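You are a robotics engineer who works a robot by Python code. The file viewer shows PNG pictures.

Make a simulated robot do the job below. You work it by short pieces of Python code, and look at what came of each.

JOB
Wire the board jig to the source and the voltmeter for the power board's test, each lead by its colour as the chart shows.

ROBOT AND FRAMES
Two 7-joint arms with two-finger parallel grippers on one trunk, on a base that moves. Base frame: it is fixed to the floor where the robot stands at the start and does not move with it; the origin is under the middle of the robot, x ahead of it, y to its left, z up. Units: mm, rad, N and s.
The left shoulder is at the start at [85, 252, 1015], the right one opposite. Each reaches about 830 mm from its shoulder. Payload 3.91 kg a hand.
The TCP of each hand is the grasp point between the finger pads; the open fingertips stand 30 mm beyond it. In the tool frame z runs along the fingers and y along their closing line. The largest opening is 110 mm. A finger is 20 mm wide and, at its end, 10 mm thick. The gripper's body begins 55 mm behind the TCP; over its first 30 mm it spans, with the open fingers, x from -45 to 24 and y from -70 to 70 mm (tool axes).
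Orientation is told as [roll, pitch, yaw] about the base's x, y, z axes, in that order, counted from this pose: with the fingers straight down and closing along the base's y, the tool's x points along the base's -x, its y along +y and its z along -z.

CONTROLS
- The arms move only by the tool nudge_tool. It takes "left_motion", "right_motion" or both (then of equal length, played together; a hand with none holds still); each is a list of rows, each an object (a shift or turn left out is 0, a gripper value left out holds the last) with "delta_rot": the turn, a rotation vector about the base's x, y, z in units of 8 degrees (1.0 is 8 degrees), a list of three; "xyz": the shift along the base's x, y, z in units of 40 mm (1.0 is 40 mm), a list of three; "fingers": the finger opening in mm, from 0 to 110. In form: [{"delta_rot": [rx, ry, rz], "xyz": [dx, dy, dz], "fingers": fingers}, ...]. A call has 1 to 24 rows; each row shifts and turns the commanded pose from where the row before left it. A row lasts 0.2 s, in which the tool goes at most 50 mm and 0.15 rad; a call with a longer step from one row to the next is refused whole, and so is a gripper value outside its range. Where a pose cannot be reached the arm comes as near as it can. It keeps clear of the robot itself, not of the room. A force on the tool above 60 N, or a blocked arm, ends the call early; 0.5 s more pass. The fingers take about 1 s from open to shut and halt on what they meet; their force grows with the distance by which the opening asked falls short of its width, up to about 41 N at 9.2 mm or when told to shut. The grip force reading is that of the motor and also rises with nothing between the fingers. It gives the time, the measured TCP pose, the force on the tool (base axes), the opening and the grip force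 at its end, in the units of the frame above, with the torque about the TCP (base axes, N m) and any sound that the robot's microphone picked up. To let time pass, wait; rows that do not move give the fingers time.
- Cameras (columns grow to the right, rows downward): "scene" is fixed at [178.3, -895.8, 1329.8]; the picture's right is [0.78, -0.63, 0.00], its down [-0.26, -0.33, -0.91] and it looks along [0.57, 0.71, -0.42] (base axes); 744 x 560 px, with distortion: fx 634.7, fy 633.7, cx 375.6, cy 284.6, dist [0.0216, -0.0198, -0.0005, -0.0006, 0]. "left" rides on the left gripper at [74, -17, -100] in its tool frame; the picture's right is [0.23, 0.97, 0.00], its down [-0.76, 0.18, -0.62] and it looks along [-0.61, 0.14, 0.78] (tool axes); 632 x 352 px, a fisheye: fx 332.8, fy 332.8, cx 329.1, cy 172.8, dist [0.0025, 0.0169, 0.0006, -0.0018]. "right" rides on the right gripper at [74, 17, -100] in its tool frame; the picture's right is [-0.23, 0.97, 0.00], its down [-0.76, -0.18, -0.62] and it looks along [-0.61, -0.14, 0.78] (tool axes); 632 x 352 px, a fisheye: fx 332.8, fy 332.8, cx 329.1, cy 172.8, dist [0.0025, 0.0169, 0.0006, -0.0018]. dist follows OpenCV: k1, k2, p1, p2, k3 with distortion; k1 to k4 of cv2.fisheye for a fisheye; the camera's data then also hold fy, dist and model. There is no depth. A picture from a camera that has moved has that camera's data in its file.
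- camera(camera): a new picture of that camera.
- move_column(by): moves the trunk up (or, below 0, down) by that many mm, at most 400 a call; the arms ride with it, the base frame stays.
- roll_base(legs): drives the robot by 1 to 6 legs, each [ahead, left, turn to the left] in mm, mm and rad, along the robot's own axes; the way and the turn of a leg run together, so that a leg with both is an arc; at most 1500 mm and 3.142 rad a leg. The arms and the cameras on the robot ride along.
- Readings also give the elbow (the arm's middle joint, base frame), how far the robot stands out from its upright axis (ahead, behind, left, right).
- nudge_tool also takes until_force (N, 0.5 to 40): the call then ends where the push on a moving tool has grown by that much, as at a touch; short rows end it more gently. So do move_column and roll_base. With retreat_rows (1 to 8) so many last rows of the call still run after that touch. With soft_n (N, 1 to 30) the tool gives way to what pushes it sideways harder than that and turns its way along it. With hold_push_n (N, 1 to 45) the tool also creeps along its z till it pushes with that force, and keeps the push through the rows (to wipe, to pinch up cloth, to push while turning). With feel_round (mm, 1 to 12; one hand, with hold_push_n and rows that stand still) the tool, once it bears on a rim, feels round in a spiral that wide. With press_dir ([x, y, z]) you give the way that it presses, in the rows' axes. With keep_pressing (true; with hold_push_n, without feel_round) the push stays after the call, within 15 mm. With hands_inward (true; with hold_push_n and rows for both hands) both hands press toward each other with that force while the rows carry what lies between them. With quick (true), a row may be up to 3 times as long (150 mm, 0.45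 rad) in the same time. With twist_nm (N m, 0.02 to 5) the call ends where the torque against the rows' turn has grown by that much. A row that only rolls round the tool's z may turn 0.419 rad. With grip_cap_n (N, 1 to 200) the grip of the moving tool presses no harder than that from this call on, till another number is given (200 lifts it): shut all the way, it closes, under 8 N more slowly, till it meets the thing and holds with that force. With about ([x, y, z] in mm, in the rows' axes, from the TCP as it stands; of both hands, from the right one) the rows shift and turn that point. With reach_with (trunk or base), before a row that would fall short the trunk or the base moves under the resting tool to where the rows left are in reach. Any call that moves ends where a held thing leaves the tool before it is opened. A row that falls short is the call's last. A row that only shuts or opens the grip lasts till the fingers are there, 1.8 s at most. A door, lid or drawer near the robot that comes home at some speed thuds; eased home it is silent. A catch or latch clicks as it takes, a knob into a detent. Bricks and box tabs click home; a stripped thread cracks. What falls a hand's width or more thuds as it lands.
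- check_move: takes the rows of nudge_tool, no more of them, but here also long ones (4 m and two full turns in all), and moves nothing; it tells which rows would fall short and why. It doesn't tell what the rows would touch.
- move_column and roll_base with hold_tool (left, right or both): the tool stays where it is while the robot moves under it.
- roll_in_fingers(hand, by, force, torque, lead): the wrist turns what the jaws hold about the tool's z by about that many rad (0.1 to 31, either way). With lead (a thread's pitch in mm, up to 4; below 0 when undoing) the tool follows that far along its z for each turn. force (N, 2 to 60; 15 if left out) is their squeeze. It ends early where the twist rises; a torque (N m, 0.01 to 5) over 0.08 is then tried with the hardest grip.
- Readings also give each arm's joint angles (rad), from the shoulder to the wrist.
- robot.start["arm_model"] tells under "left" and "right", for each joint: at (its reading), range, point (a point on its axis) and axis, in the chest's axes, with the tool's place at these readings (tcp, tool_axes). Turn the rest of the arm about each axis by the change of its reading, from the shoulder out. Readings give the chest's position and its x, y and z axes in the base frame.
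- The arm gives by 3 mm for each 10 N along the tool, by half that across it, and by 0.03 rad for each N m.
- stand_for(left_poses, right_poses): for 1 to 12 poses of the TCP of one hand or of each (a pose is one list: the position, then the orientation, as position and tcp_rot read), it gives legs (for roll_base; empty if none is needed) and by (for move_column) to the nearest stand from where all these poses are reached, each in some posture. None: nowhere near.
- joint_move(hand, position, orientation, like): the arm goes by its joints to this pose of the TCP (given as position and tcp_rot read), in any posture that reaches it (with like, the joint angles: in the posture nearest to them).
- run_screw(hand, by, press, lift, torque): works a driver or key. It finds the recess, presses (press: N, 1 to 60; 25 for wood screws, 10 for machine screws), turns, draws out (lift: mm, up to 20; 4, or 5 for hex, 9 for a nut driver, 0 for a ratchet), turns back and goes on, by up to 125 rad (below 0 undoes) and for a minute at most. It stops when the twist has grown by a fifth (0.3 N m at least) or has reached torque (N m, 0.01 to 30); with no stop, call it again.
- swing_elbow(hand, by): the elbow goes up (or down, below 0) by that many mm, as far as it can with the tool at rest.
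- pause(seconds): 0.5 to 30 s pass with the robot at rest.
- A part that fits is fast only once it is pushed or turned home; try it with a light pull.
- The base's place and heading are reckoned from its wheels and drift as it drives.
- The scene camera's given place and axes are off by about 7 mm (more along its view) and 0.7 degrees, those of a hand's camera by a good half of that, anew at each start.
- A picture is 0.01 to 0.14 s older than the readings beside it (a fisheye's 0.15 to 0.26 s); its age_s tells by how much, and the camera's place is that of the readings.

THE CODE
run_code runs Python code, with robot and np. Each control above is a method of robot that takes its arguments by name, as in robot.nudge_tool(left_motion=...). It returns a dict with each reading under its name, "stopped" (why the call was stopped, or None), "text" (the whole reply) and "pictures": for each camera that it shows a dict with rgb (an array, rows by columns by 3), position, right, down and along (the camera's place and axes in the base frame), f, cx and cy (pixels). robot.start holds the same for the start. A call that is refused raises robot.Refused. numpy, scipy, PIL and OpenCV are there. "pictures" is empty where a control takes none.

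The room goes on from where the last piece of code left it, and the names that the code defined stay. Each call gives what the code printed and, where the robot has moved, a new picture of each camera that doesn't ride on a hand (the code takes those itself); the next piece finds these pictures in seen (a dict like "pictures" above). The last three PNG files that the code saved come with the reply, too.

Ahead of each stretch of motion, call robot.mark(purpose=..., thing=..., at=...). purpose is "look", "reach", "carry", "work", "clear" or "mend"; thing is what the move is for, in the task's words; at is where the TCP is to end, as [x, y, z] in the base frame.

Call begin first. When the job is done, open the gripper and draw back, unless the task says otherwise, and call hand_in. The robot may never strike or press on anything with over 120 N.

Request:
begin()

```text
The code runs in /workdir/runs/start0.
t: 0.0
left_position: [364.9, -25.9, 1158.3]
left_tcp_rot: [-0.003, 0.001, 0.001]
left_force: [-0.5, -0.3, -0.2]
left_ft_torque: [-0.01, -0.05, -0.03]
left_finger_gap: 110.0
left_finger_force: 0.0
left_joint angles: [2.737, 0.066, -1.155, 1.47, -1.004, 2.011, -1.487]
left_elbow: [362.1, 248.5, 1203.4]
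right_position: [330.0, -373.6, 1134.1]
right_tcp_rot: [0.0, -0.001, 0.0]
right_force: [-0.7, -0.3, 0.1]
right_ft_torque: [0.01, 0.03, -0.01]
right_finger_gap: 109.8
right_finger_force: 0.0
right_joint angles: [0.682, 2.096, 0.618, 1.937, -0.782, 1.922, -2.475]
right_elbow: [94.6, -531.8, 1198.8]
trunk travel left (down, up): [-275.0, 239.0]
robot x, y, heading: [-3.6, -1.3, 0.001]
stands out: [441.0, 319.0, 320.0, 611.0]
chest position: [68.3, -0.5, 1026.3]
chest axes: [[0.82, 0.0, -0.5723], [0.0, 1.0, 0.0], [0.5723, 0.0, 0.82]]
at 0 s; pictures: scene
```

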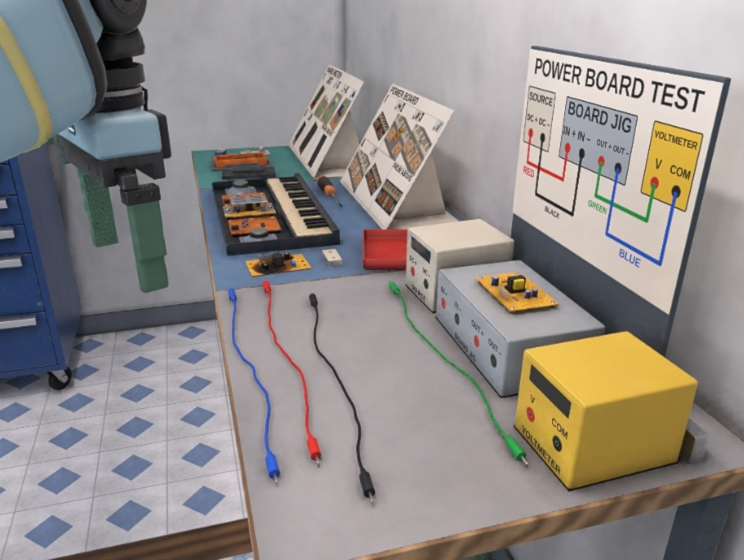

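```python
import cv2, json
from PIL import Image
print(robot.start.keys())
print(robot.start['arm_model'])
for c in ['scene','left','right']:
    r=robot.camera(camera=c)
    p=r['pictures'][c]
    print(c,{k:v for k,v in p.items() if k!='rgb'})
    im=Image.fromarray(p['rgb'])
    im.resize((im.width*2,im.height*2),Image.LANCZOS).save(f'{c}.png')
print(r['text'])
```

```text
dict_keys(['stopped', 'text', 't', 'left_position', 'left_tcp_rot', 'left_force', 'left_ft_torque', 'left_finger_gap', 'left_finger_force', 'left_joint angles', 'left_elbow', 'right_position', 'right_tcp_rot', 'right_force', 'right_ft_torque', 'right_finger_gap', 'right_finger_force', 'right_joint angles', 'right_elbow', 'trunk travel left (down, up)', 'robot x, y, heading', 'stands out', 'chest position', 'chest axes', 'pictures', 'arm_model'])
{'left': {'at': [2.73703, 0.06597, -1.15523, 1.46904, -1.00269, 2.00992, -1.48667], 'range': [[-1.15192, 2.96706], [-0.40143, 2.56563], [-2.56563, 2.56563], [0.03491, 2.51327], [-2.86234, 2.86234], [-2.00713, 2.00713], [-3.00197, 3.00197]], 'point': [[20.0, 182.0, 0.0], [20.0, 252.0, 0.0], [59.2, 258.6, 91.6], [140.3, 246.6, 311.7], [123.0, 162.7, 368.6], [59.1, -25.6, 432.6], [90.6, -25.7, 387.5]], 'axis': [[0.0, -1.0, 0.0], [-0.9193, 0.0, 0.3935], [-0.3927, -0.066, -0.9173], [0.8515, -0.4029, -0.3356], [0.3058, 0.9015, -0.3064], [0.8172, -0.0833, 0.5703], [-0.5722, 0.0012, 0.8201]], 'slides': [False, False, False, False, False, False, False], 'tcp': [167.8, -25.8, 276.7], 'tool_axes': [[-0.8201, -0.0007, -0.5722], [0.0001, 1.0, -0.0013], [0.5722, -0.0012, -0.8201]]}, 'right': {'at': [0.68312, 2.09544, 0.61732, 1.93766, -0.78121, 1.92126, -2.4747], 'range': [[-1.15192, 2.96706], [-0.40143, 2.56563], [-2.56563, 2.56563], [0.03491, 2.51327], [-2.86234, 2.86234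], [-2.00713, 2.00713], [-3.00197, 3.00197]], 'point': [[20.0, -182.0, 0.0], [20.0, -252.0, 0.0], [-11.6, -338.4, 38.8], [-75.7, -531.3, 156.4], [-41.0, -495.3, 246.2], [44.3, -373.9, 393.2], [75.8, -373.9, 348.1]], 'axis': [[0.0, -1.0, 0.0], [-0.7756, 0.0, -0.6312], [-0.3162, -0.8655, 0.3885], [-0.8944, 0.4085, 0.182], [0.4086, 0.5811, 0.7038], [-0.5072, 0.7857, -0.3542], [0.5724, -0.0002, -0.82]], 'slides': [False, False, False, False, False, False, False], 'tcp': [153.1, -374.0, 237.4], 'tool_axes': [[-0.82, -0.0002, -0.5724], [0.0, 1.0, -0.0002], [0.5724, -0.0002, -0.82]]}}
scene {'position': array([ 178.3, -895.8, 1329.8]), 'right': array([ 0.7793, -0.6266,  0.    ]), 'down': array([-0.2647, -0.3292, -0.9064]), 'along': array([ 0.5679,  0.7064, -0.4225]), 'f': 634.7, 'cx': 375.6, 'cy': 284.6, 'fy': 633.7, 'dist': array([ 0.0216, -0.0198, -0.0005, -0.0006,  0.    ]), 'model': 'radial', 'age_s': 0.078}
left {'position': array([ 290.7,  -43.4, 1258.2]), 'right': array([-2.274e-01,  9.738e-01, -1.000e-04]), 'down': array([0.7615, 0.1779, 0.6232]), 'along': array([ 0.6069,  0.1416, -0.7821]), 'f': 332.8, 'cx': 329.1, 'cy': 172.8, 'fy': 332.8, 'dist': array([ 0.0025,  0.0169,  0.0006, -0.0018]), 'model': 'fisheye', 'age_s': 0.213}
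right {'position': array([ 256.7, -357.1, 1233.3]), 'right': array([ 0.2283,  0.9736, -0.0033]), 'down': array([ 0.7619, -0.1766,  0.6231]), 'along': array([ 0.6061, -0.1446, -0.7821]), 'f': 332.8, 'cx': 329.1, 'cy': 172.8, 'fy': 332.8, 'dist': array([ 0.0025,  0.0169,  0.0006, -0.0018]), 'model': 'fisheye', 'age_s': 0.179}
taken
at 0 s; pictures: scene.png, left.png, right.png
```

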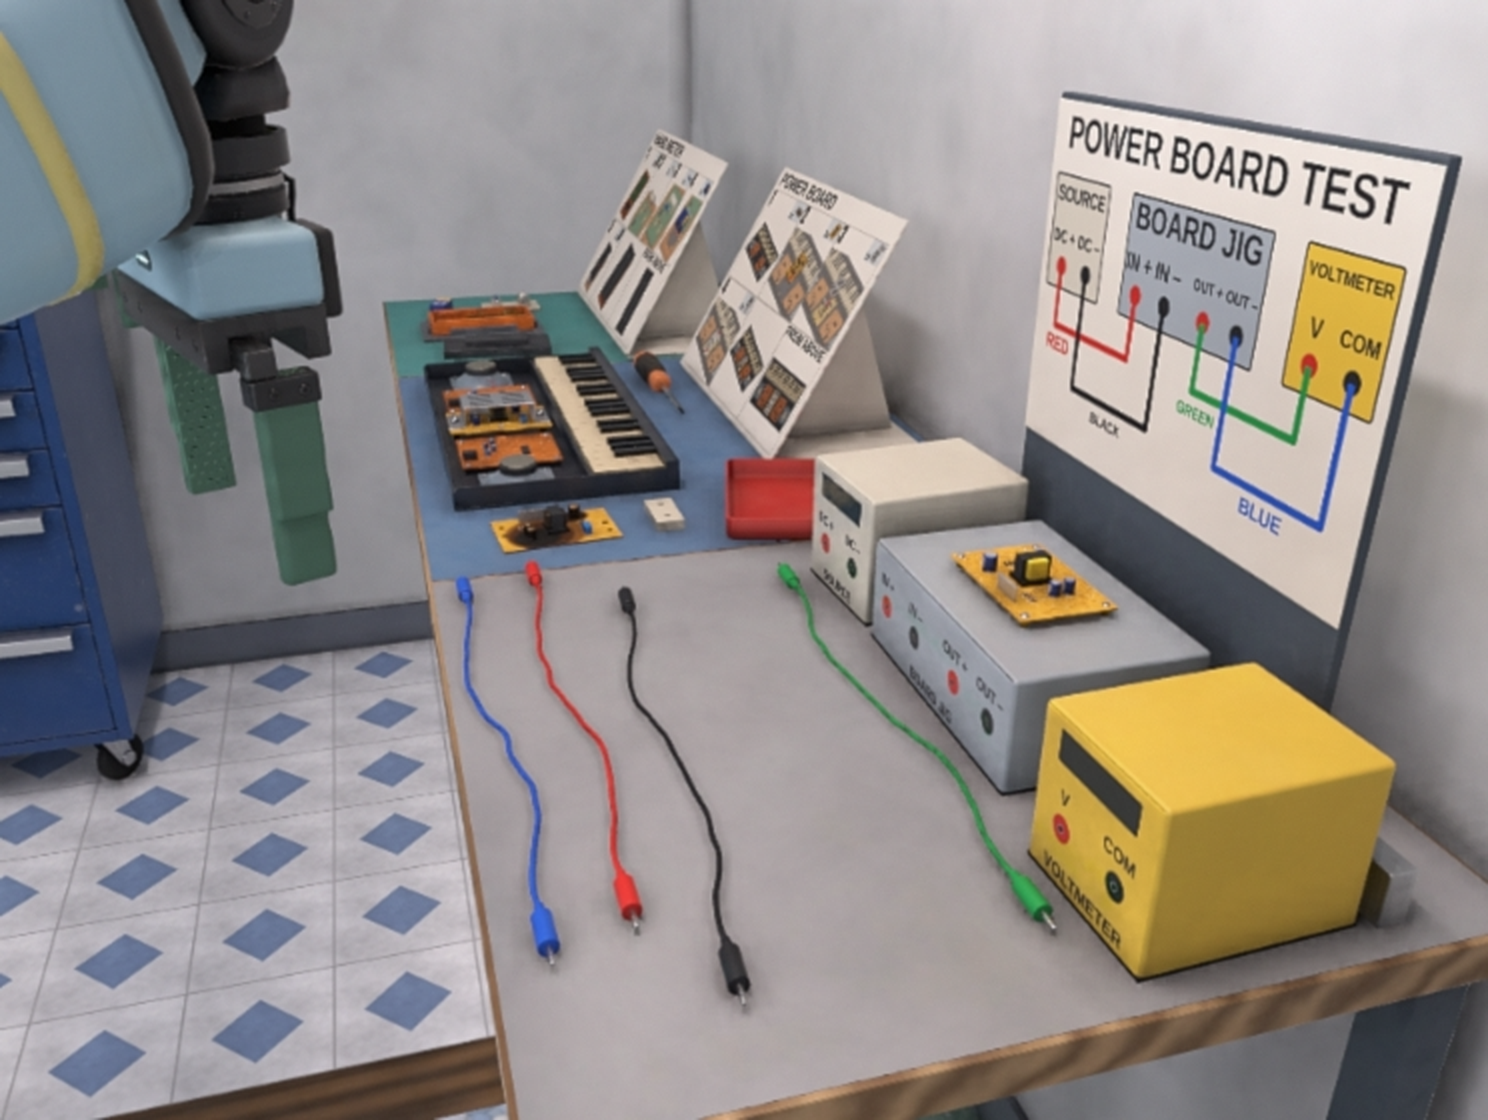

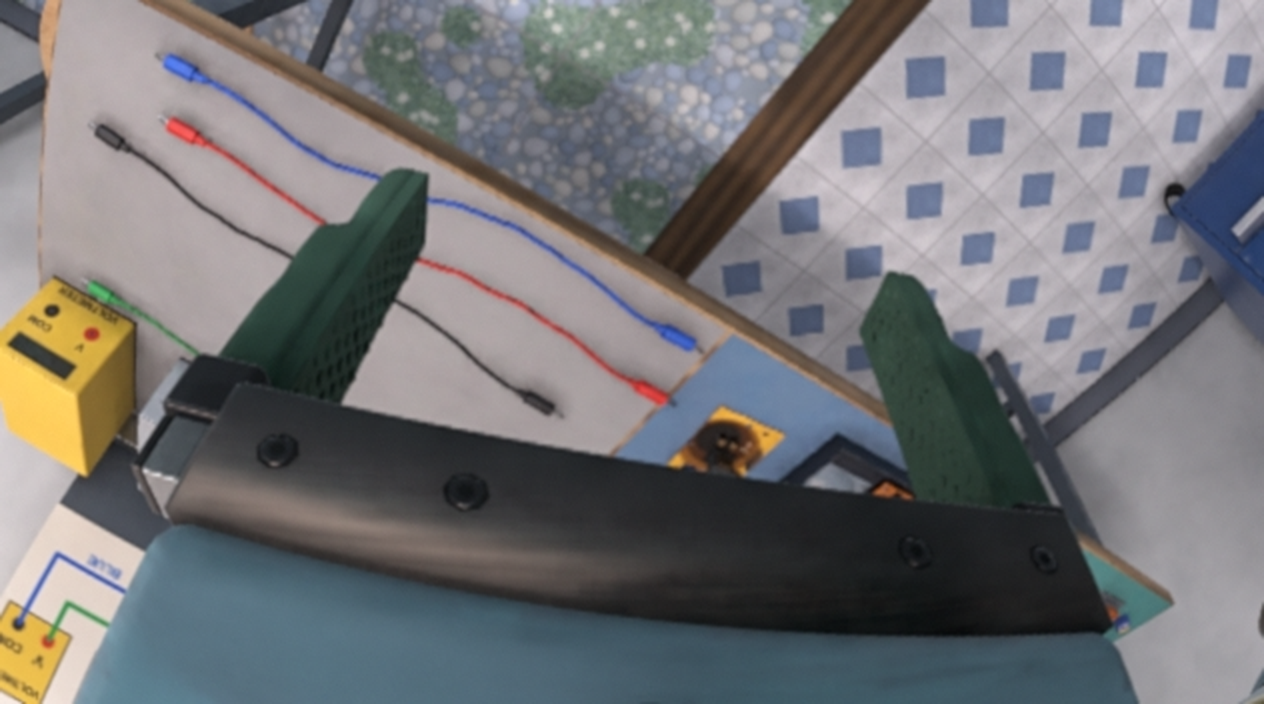

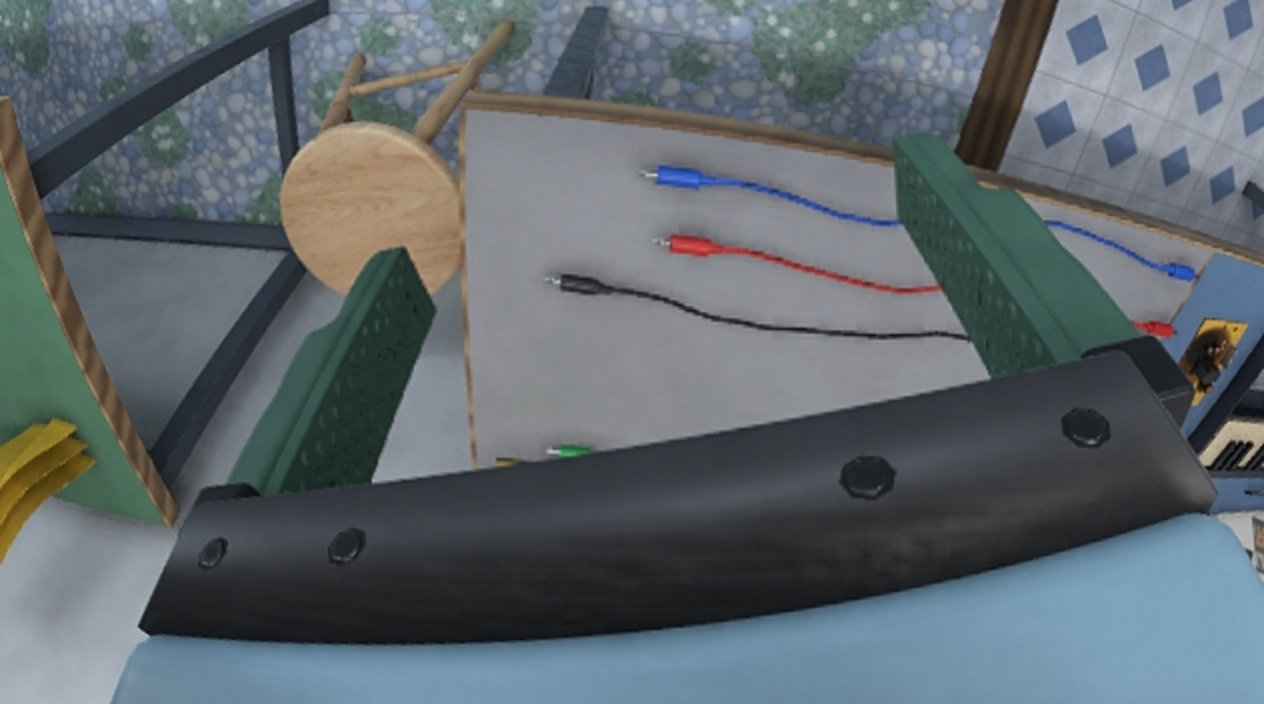

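```python
from scipy.spatial.transform import Rotation as Rot
from scipy.optimize import least_squares
from PIL import ImageDraw
np.set_printoptions(precision=2,suppress=True,linewidth=150)
def snap(c):
    return robot.camera(camera=c)['pictures'][c]
def camR(p):
    R=np.array([p['right'],p['down'],p['along']],float)
    u,s,vt=np.linalg.svd(R); return u@vt
def Kmat(p): return np.array([[p['f'],0,p['cx']],[0,p['fy'],p['cy']],[0,0,1.]])
def ray(p,uv):
    uv=np.array(uv,float).reshape(1,1,2)
    if p['model']=='fisheye':
        x=(uv[0,0,0]-p['cx'])/p['f']; y=(uv[0,0,1]-p['cy'])/p['fy']
        td=np.hypot(x,y); k=p['dist']; t=td
        for _ in range(20):
            t=td/(1+k[0]*t**2+k[1]*t**4+k[2]*t**6+k[3]*t**8)
        d=np.array([np.sin(t)*x/max(td,1e-9),np.sin(t)*y/max(td,1e-9),np.cos(t)])
    else:
        n=cv2.undistortPoints(uv,Kmat(p),np.array(p['dist']))[0,0]
        d=np.array([n[0],n[1],1.]); d/=np.linalg.norm(d)
    return np.array(p['position'],float), camR(p).T@d
def proj(p,P):
    P=np.array(P,float); one=P.ndim==1; P=P.reshape(-1,3)
    X=(P-p['position'])@camR(p).T
    if p['model']=='fisheye':
        r=np.hypot(X[:,0],X[:,1]); t=np.arctan2(r,X[:,2]); k=p['dist']
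        td=t*(1+k[0]*t**2+k[1]*t**4+k[2]*t**6+k[3]*t**8)
        uv=np.c_[p['cx']+p['f']*td*X[:,0]/np.maximum(r,1e-9),p['cy']+p['fy']*td*X[:,1]/np.maximum(r,1e-9)]
    else:
        uv=cv2.projectPoints(X,np.zeros(3),np.zeros(3),Kmat(p),np.array(p['dist']))[0][:,0]
    return uv[0] if one else uv
def onz(p,uv,z):
    o,d=ray(p,uv); return o+d*(z-o[2])/d[2]
def onplane(p,uv,P0,n):
    o,d=ray(p,uv); n=np.array(n,float); return o+d*((np.array(P0)-o)@n)/(d@n)
def tri(obs):
    A=np.zeros((3,3));b=np.zeros(3)
    for p,uv in obs:
        o,d=ray(p,uv); M=np.eye(3)-np.outer(d,d); A+=M;b+=M@o
    X=np.linalg.solve(A,b)
    return X,[proj(p,X)-np.array(uv) for p,uv in obs]
def crop(p,box,s,name,marks=None,grid=10):
    x0,y0,x1,y1=[int(v) for v in box]
    im=Image.fromarray(p['rgb']).crop((x0,y0,x1,y1)).resize(((x1-x0)*s,(y1-y0)*s),Image.BICUBIC)
    d=ImageDraw.Draw(im)
    if grid:
        for x in range((x0//grid+1)*grid,x1,grid):
            X=(x-x0+.5)*s; d.line([X,0,X,6],fill=(255,255,0)); d.text((X-8,7),str(x),fill=(255,255,0))
        for y in range((y0//grid+1)*grid,y1,grid):
            Y=(y-y0+.5)*s; d.line([0,Y,6,Y],fill=(255,255,0)); d.text((8,Y-5),str(y),fill=(255,255,0))
    if marks is not None:
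        for m in marks:
            X=(m[0]-x0+.5)*s;Y=(m[1]-y0+.5)*s
            d.line([X-5,Y,X+5,Y],fill=(255,0,255));d.line([X,Y-5,X,Y+5],fill=(255,0,255))
    if name: im.save(name)
    return im
S0=snap('scene');L0=snap('left');R0=snap('right')
crop(S0,(380,210,720,510),4,'a.png',grid=20)
crop(S0,(220,430,400,520),7,'b.png')
crop(S0,(215,265,420,325),7,'c.png')
```

```text
at 0 s; pictures: a.png, b.png, c.png
```

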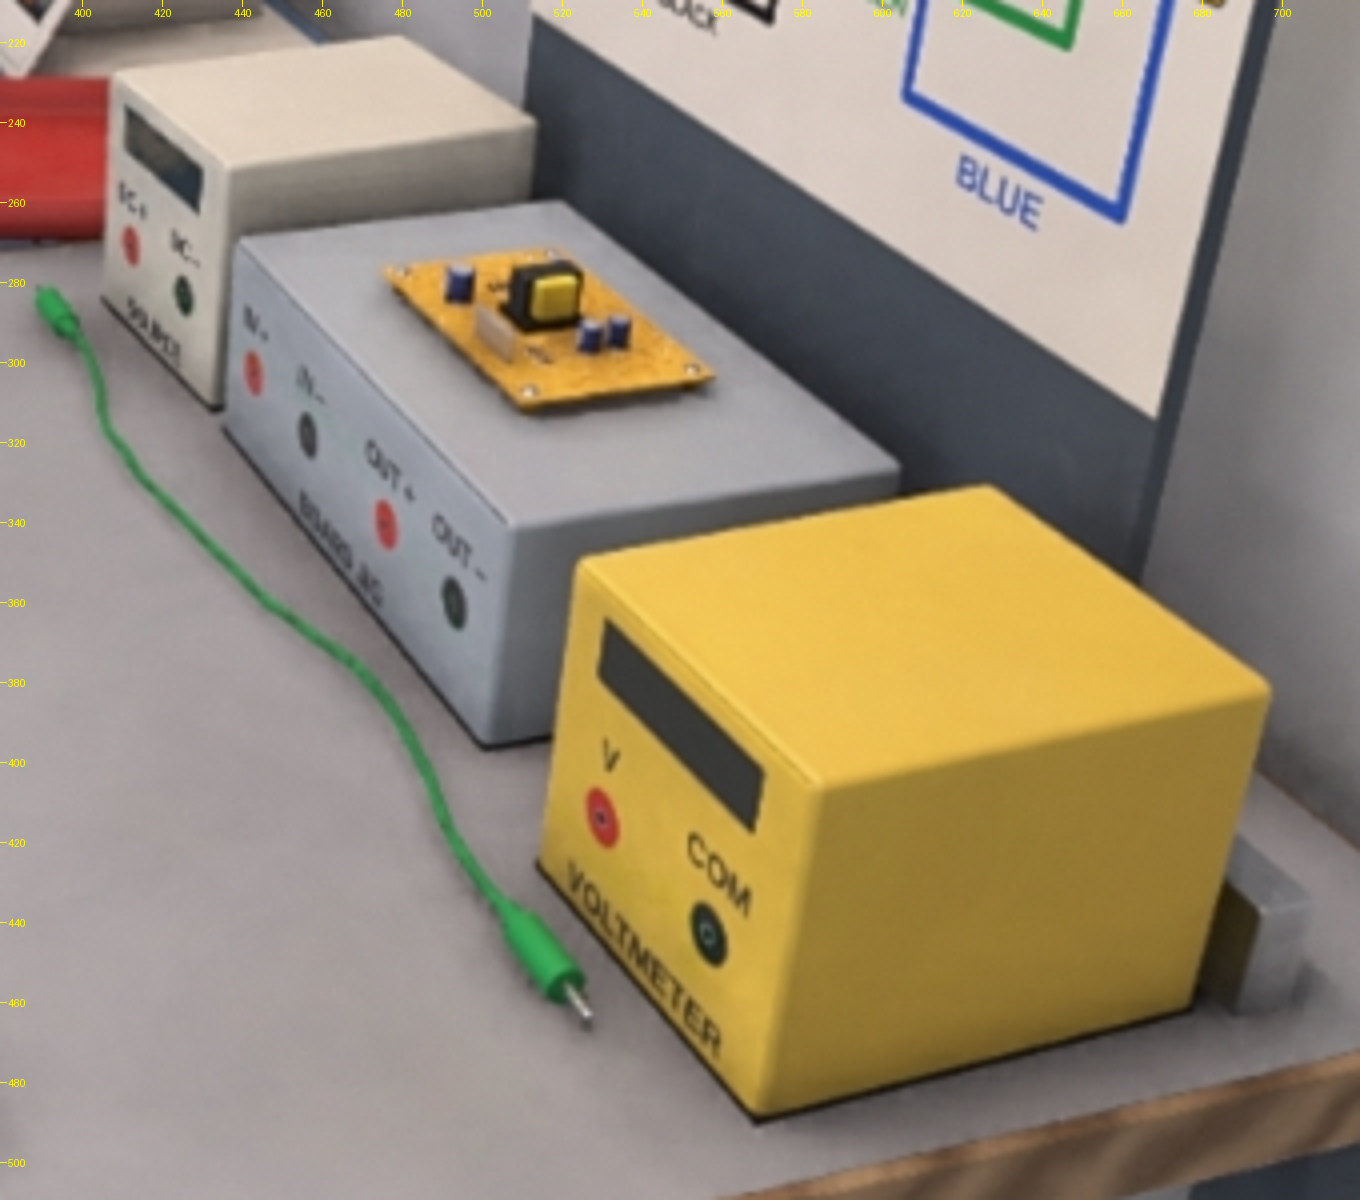

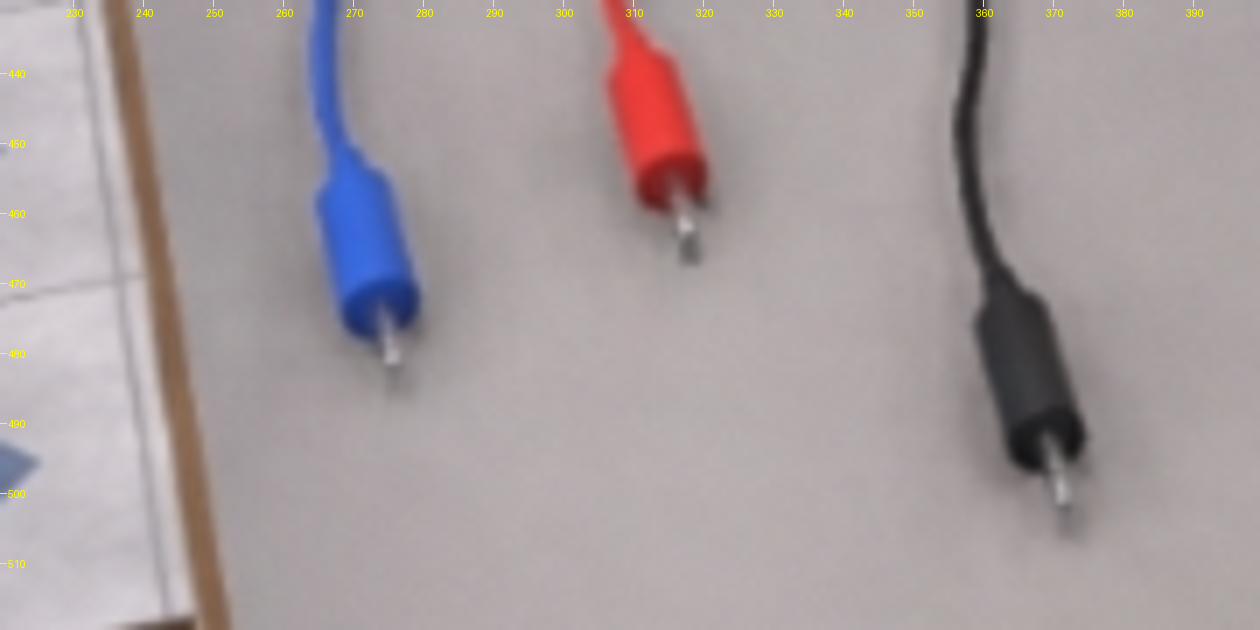

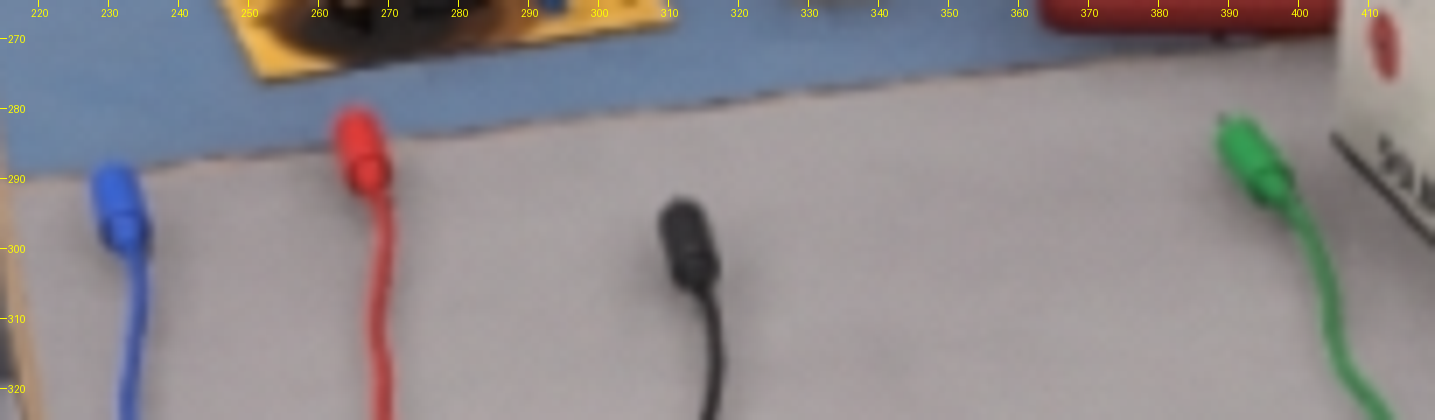

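```python
crop(L0,(0,0,160,240),5,'a.png')
crop(L0,(240,140,400,250),7,'b.png')
crop(R0,(220,40,400,245),6,'c.png')
```

```text
at 0 s; pictures: a.png, b.png, c.png
```

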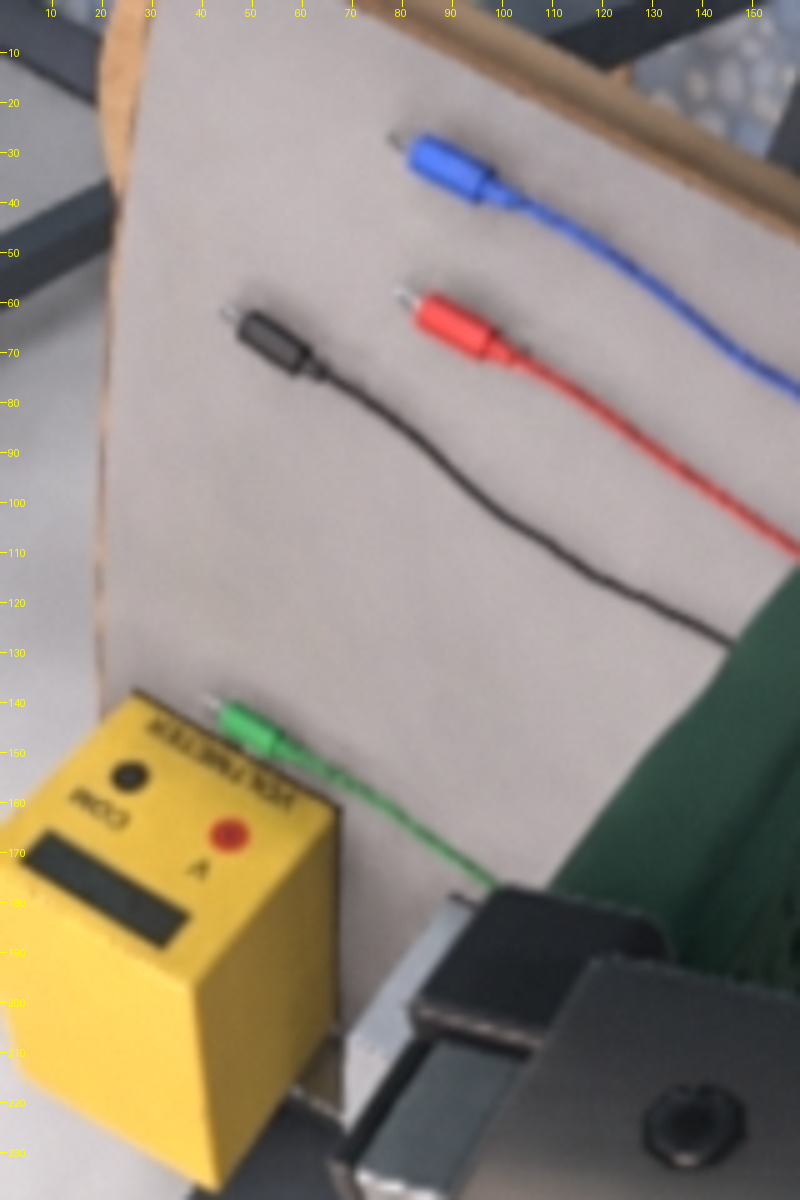

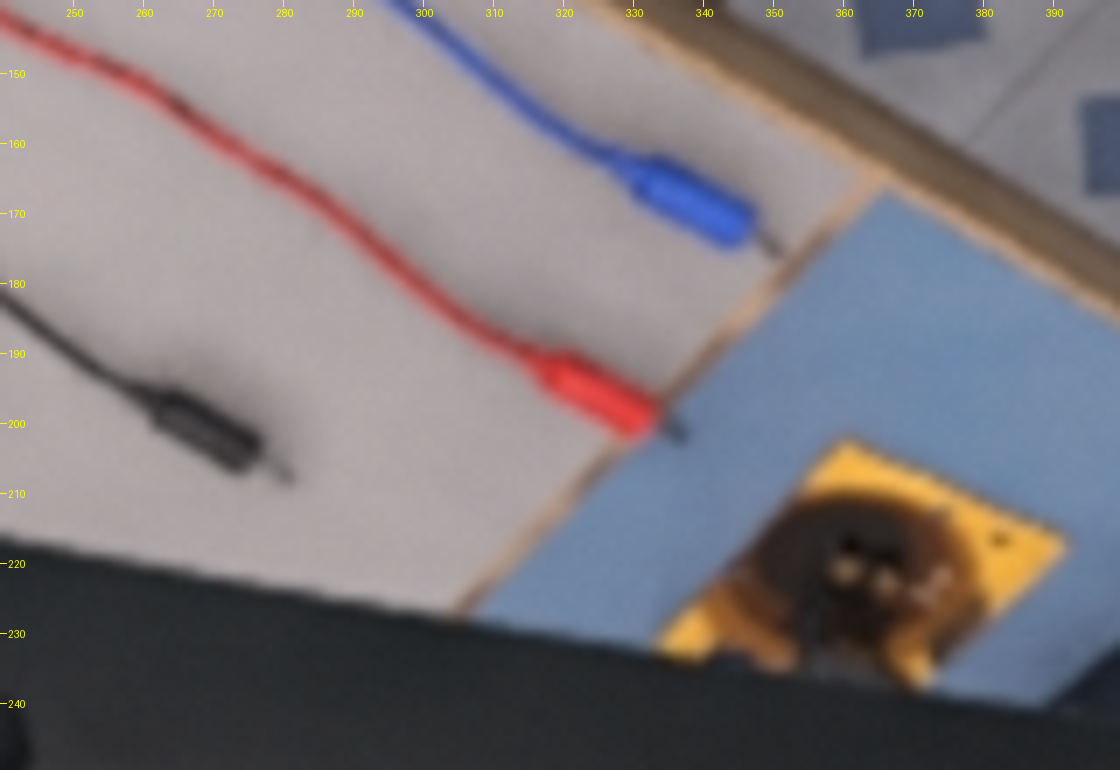

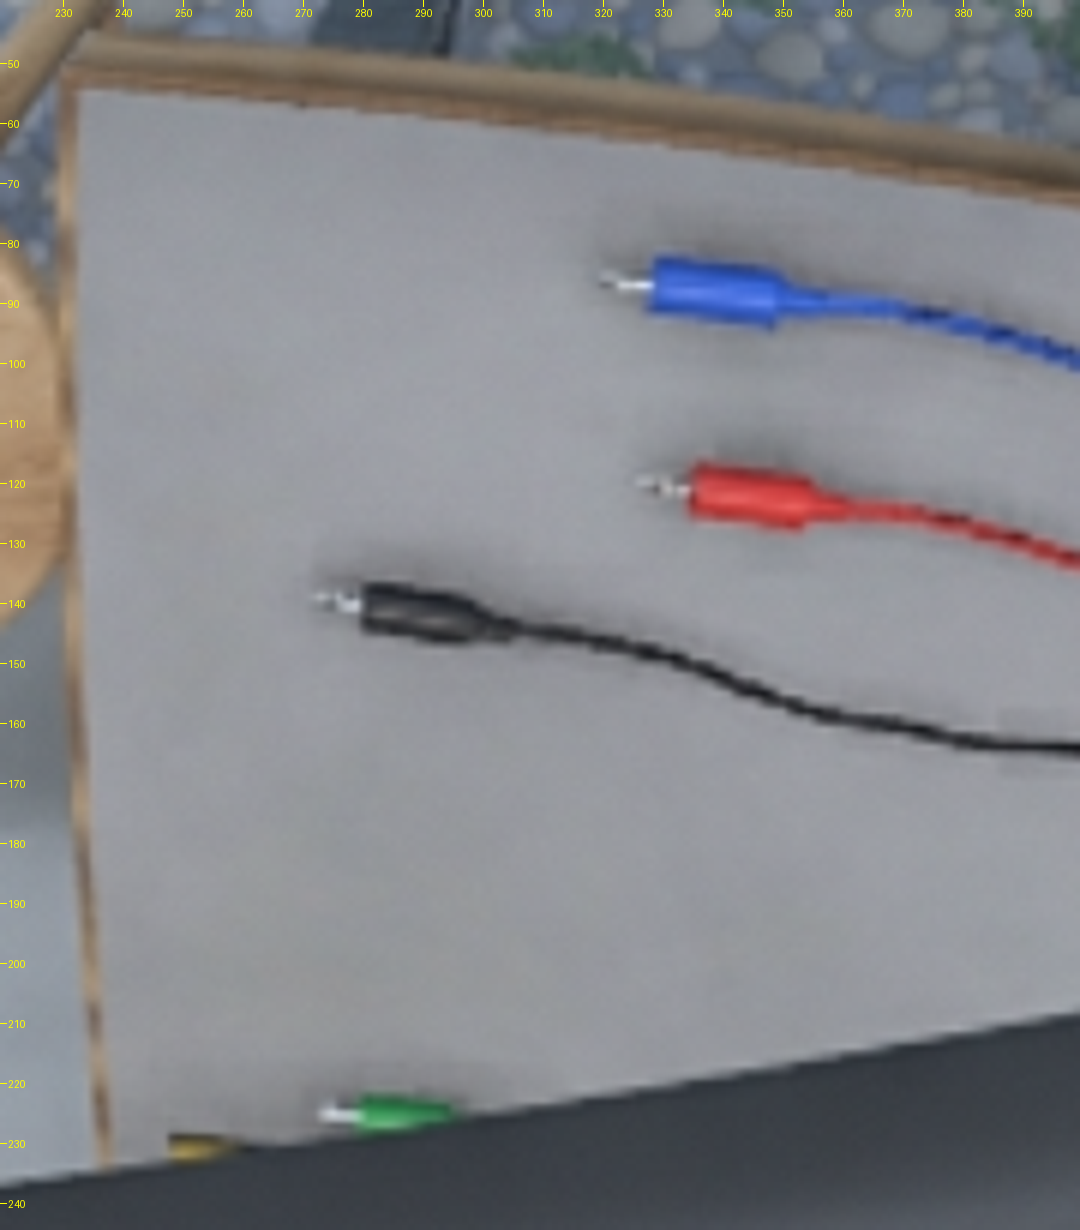

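```python
crop(S0,(510,40,735,280),5,'a.png',grid=0)
crop(R0,(550,110,632,210),8,'b.png')
```

```text
at 0 s; pictures: a.png, b.png
```

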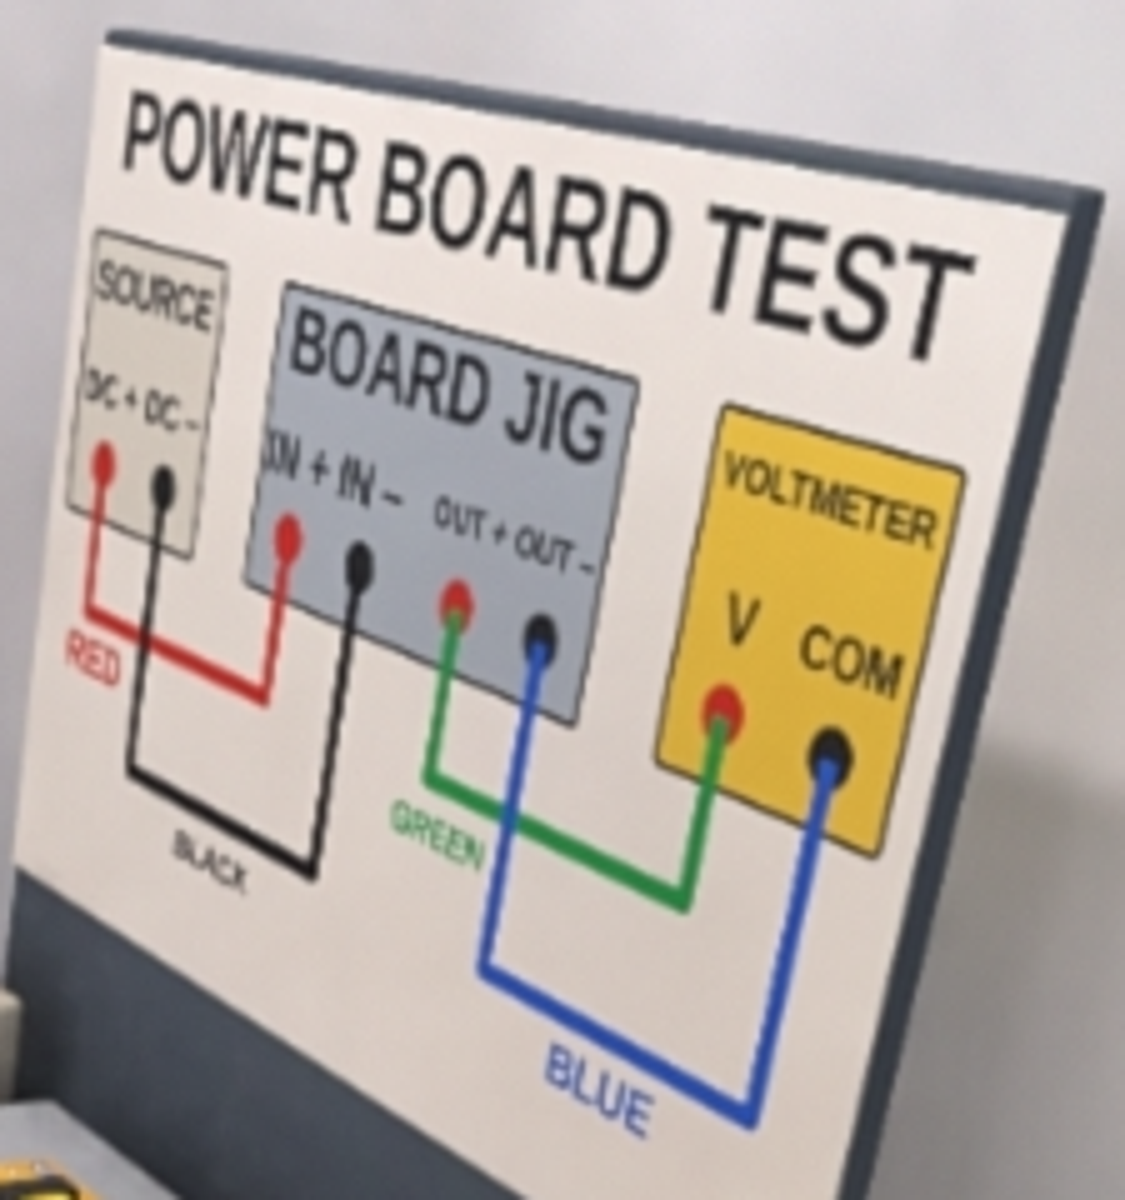

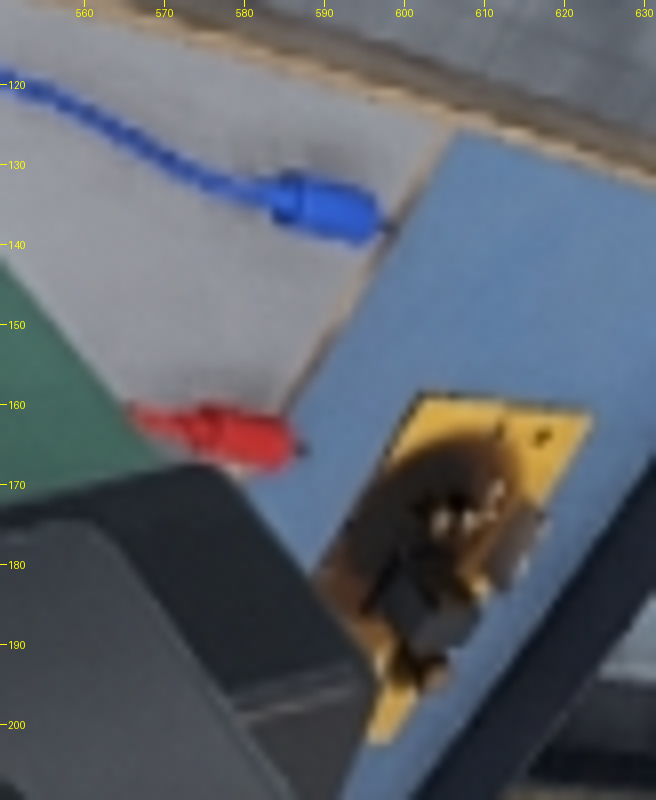

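```python
def px(box,s,X,Y): return (box[0]+X/s-.5, box[1]+Y/s-.5)
Sa=lambda X,Y:px((380,210),4,X,Y); Sb=lambda X,Y:px((220,430),7,X,Y); Sc=lambda X,Y:px((215,265),7,X,Y)
La=lambda X,Y:px((0,0),5,X,Y); Lb=lambda X,Y:px((240,140),7,X,Y); Ra=lambda X,Y:px((220,40),6,X,Y); Rb=lambda X,Y:px((550,110),8,X,Y)
cams0={'S':S0,'L':L0,'R':R0}
obs0={
'blueR':{'S':Sb(368,250),'L':La(452,169),'R':Ra(715,291)},
'redR':{'S':Sb(657,130),'L':La(457,325),'R':Ra(752,496)},
'blackR':{'S':Sb(1030,380),'L':La(276,343),'R':Ra(420,612)},
'greenR':{'S':Sa(545,962),'L':La(251,729)},
'blueL':{'S':Sc(121,205),'L':Lb(697,202),'R':Rb(328,208)},
'redL':{'S':Sc(362,149),'L':Lb(600,396),'R':Rb(245,437)},
'blackL':{'S':Sc(688,239),'L':Lb(207,432)},
'V':{'S':Sa(602,818),'L':La(229,835)},
'COM':{'S':Sa(709,934),'L':La(129,776)},
'vm_br':{'S':Sa(757,1123),'L':La(134,689)},
'vm_bl':{'S':Sa(536,866),'L':La(342,806)},
'vm_tl':{'S':Sa(577,562),'L':La(193,987)},
'pcb':{'S':Sc(262,80),'L':Lb(848,438),'R':Rb(422,396)},
'blueRtip':{'S':Sb(395,378),'L':La(389,136),'R':Ra(600,280)},
'redRtip':{'S':Sb(691,260),'L':La(396,293),'R':Ra(637,482)},
'blackRtip':{'S':Sb(1066,520),'L':La(222,309),'R':Ra(312,599)},
'greenRtip':{'S':Sa(590,1025),'L':La(203,702),'R':Ra(318,1112)},
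}
for k,o in obs0.items():
    X,e=tri([(cams0[c],uv) for c,uv in o.items()]); print(k,X,np.array(e).ravel())
def adj(p,d):
    q=dict(p); R=Rot.from_rotvec(d[3:]).as_matrix()
    q['position']=np.array(p['position'])+d[:3]
    for a in ['right','down','along']: q[a]=R@np.array(p[a])
    return q
keys=list(obs0)
X0=np.array([tri([(cams0[c],uv) for c,uv in obs0[k].items()])[0] for k in keys])
def res(v):
    cs={c:adj(cams0[c],v[6*i:6*i+6]) for i,c in enumerate('SLR')}
    X=v[18:].reshape(-1,3); r=[]
    for k,x in zip(keys,X):
        for c,uv in obs0[k].items(): r+=list((proj(cs[c],x)-uv)/.6)
    r+=list(v[0:3]/5)+list(v[3:6]/.008)+list(v[6:9]/2.5)+list(v[9:12]/.004)+list(v[12:15]/2.5)+list(v[15:18]/.004)
    zs=X[:7,2]; r+=list((zs-zs.mean())/.5)
    r+=[(X[7,2]-X[8,2])/.5,(X[9,2]-X[10,2])/.5]
    return np.array(r)
sol=least_squares(res,np.r_[np.zeros(18),X0.ravel()],x_scale='jac')
print(sol.cost, sol.x[:18].reshape(3,6)*[1,1,1,57,57,57])
P0=dict(zip(keys,sol.x[18:].reshape(-1,3)))
for k in keys: print(k,P0[k])
dS=sol.x[:6]; S0a=adj(S0,dS)
```

```text
blueR [ 441.39 -379.41  830.76] [-0.49  5.62 -3.38 -2.39  6.91  4.29]
redR [ 494.73 -383.07  829.8 ] [-0.8   5.55 -2.9  -1.68  5.88  4.  ]
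blackR [ 508.56 -468.32  828.35] [-0.57  5.64 -3.02 -1.64  5.87  3.49]
greenR [ 687.87 -528.02  826.15] [-1.1   1.62 -0.28  1.13]
blueL [604.48  44.16 834.44] [-2.56  5.99 -1.28 -1.5   3.86  6.68]
redL [668.86  36.5  833.98] [-2.45  5.77 -0.83 -1.32  3.11  6.4 ]
blackL [709.85 -55.84 838.05] [-1.69  2.31 -0.6   2.73]
V [ 714.7  -522.69  862.12] [-1.49  2.39 -0.42  1.65]
COM [ 696.25 -575.4   861.32] [-1.56  2.46 -0.41  1.58]
vm_br [ 686.34 -605.04  819.83] [-1.44  2.13 -0.33  1.32]
vm_bl [ 725.33 -492.86  821.15] [-1.55  2.35 -0.42  1.69]
vm_tl [ 726.83 -494.1   932.36] [-1.84  3.37 -0.62  2.4 ]
pcb [675.23 102.25 827.71] [-2.48  5.99 -1.02 -0.98  3.3   6.2 ]
blueRtip [ 432.34 -404.55  828.96] [ 0.22  4.35 -2.86 -2.44  5.96  3.37]
redRtip [ 485.59 -409.15  826.82] [ 0.42  4.09 -2.53 -2.46  5.48  3.37]
blackRtip [ 497.53 -493.4   827.23] [ 0.62  4.22 -2.86 -1.98  5.55  2.5 ]
greenRtip [ 675.15 -557.06  825.15] [ 0.02  4.09 -1.76 -0.99  3.42  2.21]
23.296211817066748 [[ 4.87 -3.16 -6.84 -0.63  0.07  0.48]
 [-4.89 -0.31  1.44 -0.4   0.15 -0.04]
 [ 3.67  1.1   0.27  0.33 -0.23 -0.41]]
blueR [ 442.57 -384.87  823.85]
redR [ 496.02 -388.52  823.73]
blackR [ 509.43 -474.34  823.73]
greenR [ 683.77 -537.48  823.59]
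blueL [608.99  45.47 823.64]
redL [673.69  37.16 823.74]
blackL [711.22 -59.3  823.82]
V [ 710.96 -531.43  859.26]
COM [ 692.45 -584.05  859.31]
vm_br [ 682.73 -613.77  818.14]
vm_bl [ 721.75 -501.92  818.03]
vm_tl [ 723.43 -502.13  928.96]
pcb [680.75 104.67 816.45]
blueRtip [ 433.26 -410.25  822.12]
redRtip [ 486.48 -414.85  820.59]
blackRtip [ 497.93 -499.63  822.45]
greenRtip [ 674.59 -562.46  822.43]
at 0 s; pictures: none, as the robot has not moved
```

```python
ZT=817.
pts={'src_bl':Sa(100,300),'src_br':Sa(213,412),'jig_bl':Sa(222,428),'jig_br':Sa(486,750),'vm_bl':Sa(536,866),'vm_br':Sa(757,1123),'vm_back':Sa(1196,1010),
 'edge1':(215,290),'edge2':(248,518),'edge3':(256,556),'endA':(400,545),'endB':(740,468),'greenL':Sc(1243,148)}
for k,v in pts.items(): print(k,onz(S0a,v,ZT if k!='greenL' else 823.7))
a=onz(S0a,pts['src_bl'],ZT);b=onz(S0a,pts['vm_br'],ZT)
print(np.degrees(np.arctan2(*(a-b)[:2])))
def faceN(a,b):
    d=(a-b);d[2]=0;d/=np.linalg.norm(d);return np.array([d[1],-d[0],0])
socks={}
for nm,(A,B),ss in [('src',('src_bl','src_br'),{'DC+':Sa(131,246),'DC-':Sa(184,296)}),('jig',('jig_bl','jig_br'),{'IN+':Sa(254,373),'IN-':Sa(308,435),'OUT+':Sa(386,524),'OUT-':Sa(455,604)}),('vm',('vm_bl','vm_br'),{'V':Sa(602,818),'COM':Sa(709,934)})]:
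    a=onz(S0a,pts[A],ZT);b=onz(S0a,pts[B],ZT);n=faceN(a,b);print(nm,n,np.degrees(np.arctan2(n[1],n[0])))
    for k,v in ss.items(): socks[k]=onplane(S0a,v,a,n);print(k,socks[k])
def ortho(p,z,xr,yr,s=1.2):
    xs=np.arange(xr[1],xr[0],-1/s);ys=np.arange(yr[1],yr[0],-1/s)
    Y,X=np.meshgrid(ys,xs);uv=proj(p,np.c_[X.ravel(),Y.ravel(),np.full(X.size,z)]).reshape(*X.shape,2).astype(np.float32)
    im=Image.fromarray(cv2.remap(p['rgb'],uv[...,0],uv[...,1],cv2.INTER_CUBIC));d=ImageDraw.Draw(im)
    for x in range(int(np.ceil(xr[0]/100))*100,xr[1],100): d.line([0,(xr[1]-x)*s,im.width,(xr[1]-x)*s],fill=(255,255,0));d.text((2,(xr[1]-x)*s),str(x),fill=(255,255,0))
    for y in range(int(np.ceil(yr[0]/100))*100,yr[1],100): d.line([(yr[1]-y)*s,0,(yr[1]-y)*s,im.height],fill=(255,255,0));d.text(((yr[1]-y)*s+2,2),str(y),fill=(255,255,0))
    return im
ortho(S0a,820,(300,1100),(-800,300)).save('a.png')
```

```text
src_bl [ 885.01 -101.76  817.  ]
src_br [ 850.95 -214.86  817.  ]
jig_bl [ 844.18 -227.65  817.  ]
jig_br [ 757.78 -449.7   817.  ]
vm_bl [ 723.08 -501.2   817.  ]
vm_br [ 684.37 -612.9   817.  ]
vm_back [ 824.02 -663.49  817.  ]
edge1 [598.16  89.94 817.  ]
edge2 [ 387.03 -431.58  817.  ]
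edge3 [ 370.1  -479.75  817.  ]
endA [ 488.9  -555.97  817.  ]
endB [ 870.47 -712.38  817.  ]
greenL [ 854.63 -102.17  823.7 ]
21.431455919067222
src [ 0.96 -0.29  0.  ] -16.759309766488872
DC+ [ 875.93 -131.92  857.76]
DC- [ 860.2  -184.16  857.29]
jig [ 0.93 -0.36  0.  ] -21.260978266983024
IN+ [ 833.52 -255.05  857.4 ]
IN- [ 813.98 -305.26  857.15]
OUT+ [ 788.73 -370.16  857.04]
OUT- [ 768.83 -421.29  856.49]
vm [ 0.94 -0.33  0.  ] -19.108984974846145
V [ 713.09 -530.02  857.44]
COM [ 694.86 -582.63  857.45]
at 0 s; pictures: a.png
```

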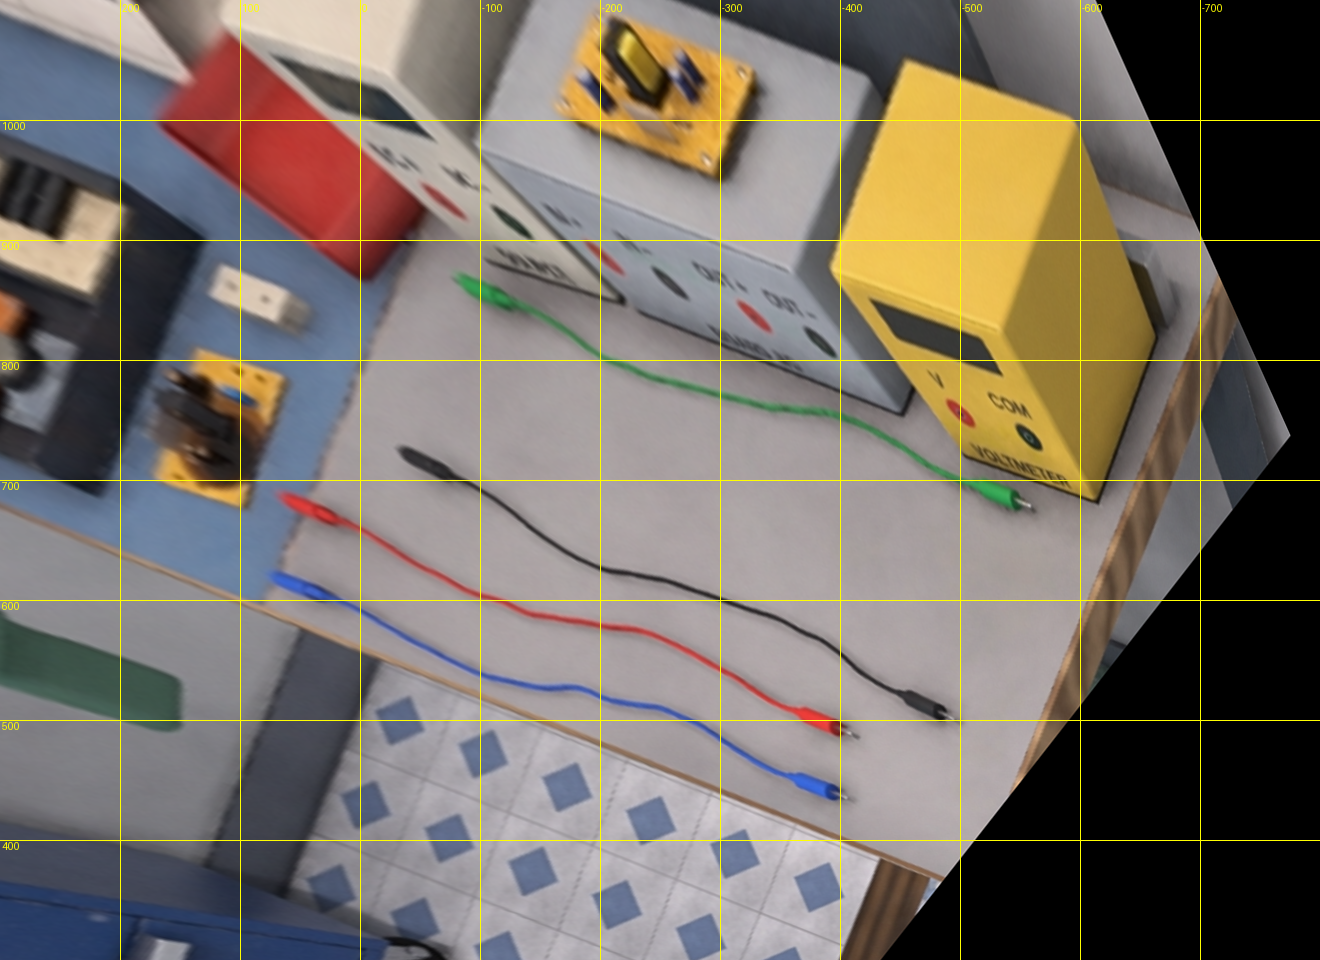

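```python
def toolR(rpy):
    return Rot.from_euler('xyz',rpy).as_matrix()@np.diag([-1.,1,-1])
def rpy_of(R): return Rot.from_matrix(R@np.diag([-1.,1,-1])).as_euler('xyz')
st=robot.start
Tp=np.array(st['right_position']);TR=toolR(st['right_tcp_rot'])
T=lambda x,y,z:Tp+TR@np.array([x,y,z])
mk=[proj(S0a,T(x,y,z)) for x in(-10,10) for y in(-65,-55,55,65) for z in (30,)]+[proj(S0a,T(x,y,z)) for x in(-45,24) for y in(-70,70) for z in (-55,-85)]
crop(S0,(40,60,200,310),5,'a.png',marks=mk)
# box heights
def height(p,uv,xy):
    o,d=ray(p,uv);t=((np.array(xy[:2])-o[:2])@d[:2])/(d[:2]@d[:2]);return (o+t*d)[2]
for k,v in {'src_bl':Sa(110,73),'src_br':Sa(226,167),'jig_bl':Sa(239,240),'jig_br':Sa(511,529),'vm_bl':Sa(577,562),'vm_br':Sa(818,788)}.items():
    print(k,height(S0a,v,onz(S0a,pts[k],ZT)))
mk=[proj(R0,T(x,y,z)) for x in(-10,10) for y in(-65,-55,55,65) for z in (30,)]+[proj(R0,T(x,y,z)) for x in(-45,24) for y in(-70,70) for z in (-55,-85)]
crop(R0,(0,0,632,352),2,'b.png',marks=mk,grid=50)
```

```text
src_bl 928.8531134678217
src_br 929.4474201208291
jig_bl 903.5716823135342
jig_br 903.5610201129641
vm_bl 929.1214630031409
vm_br 929.8047634520964
at 0 s; pictures: a.png, b.png
```

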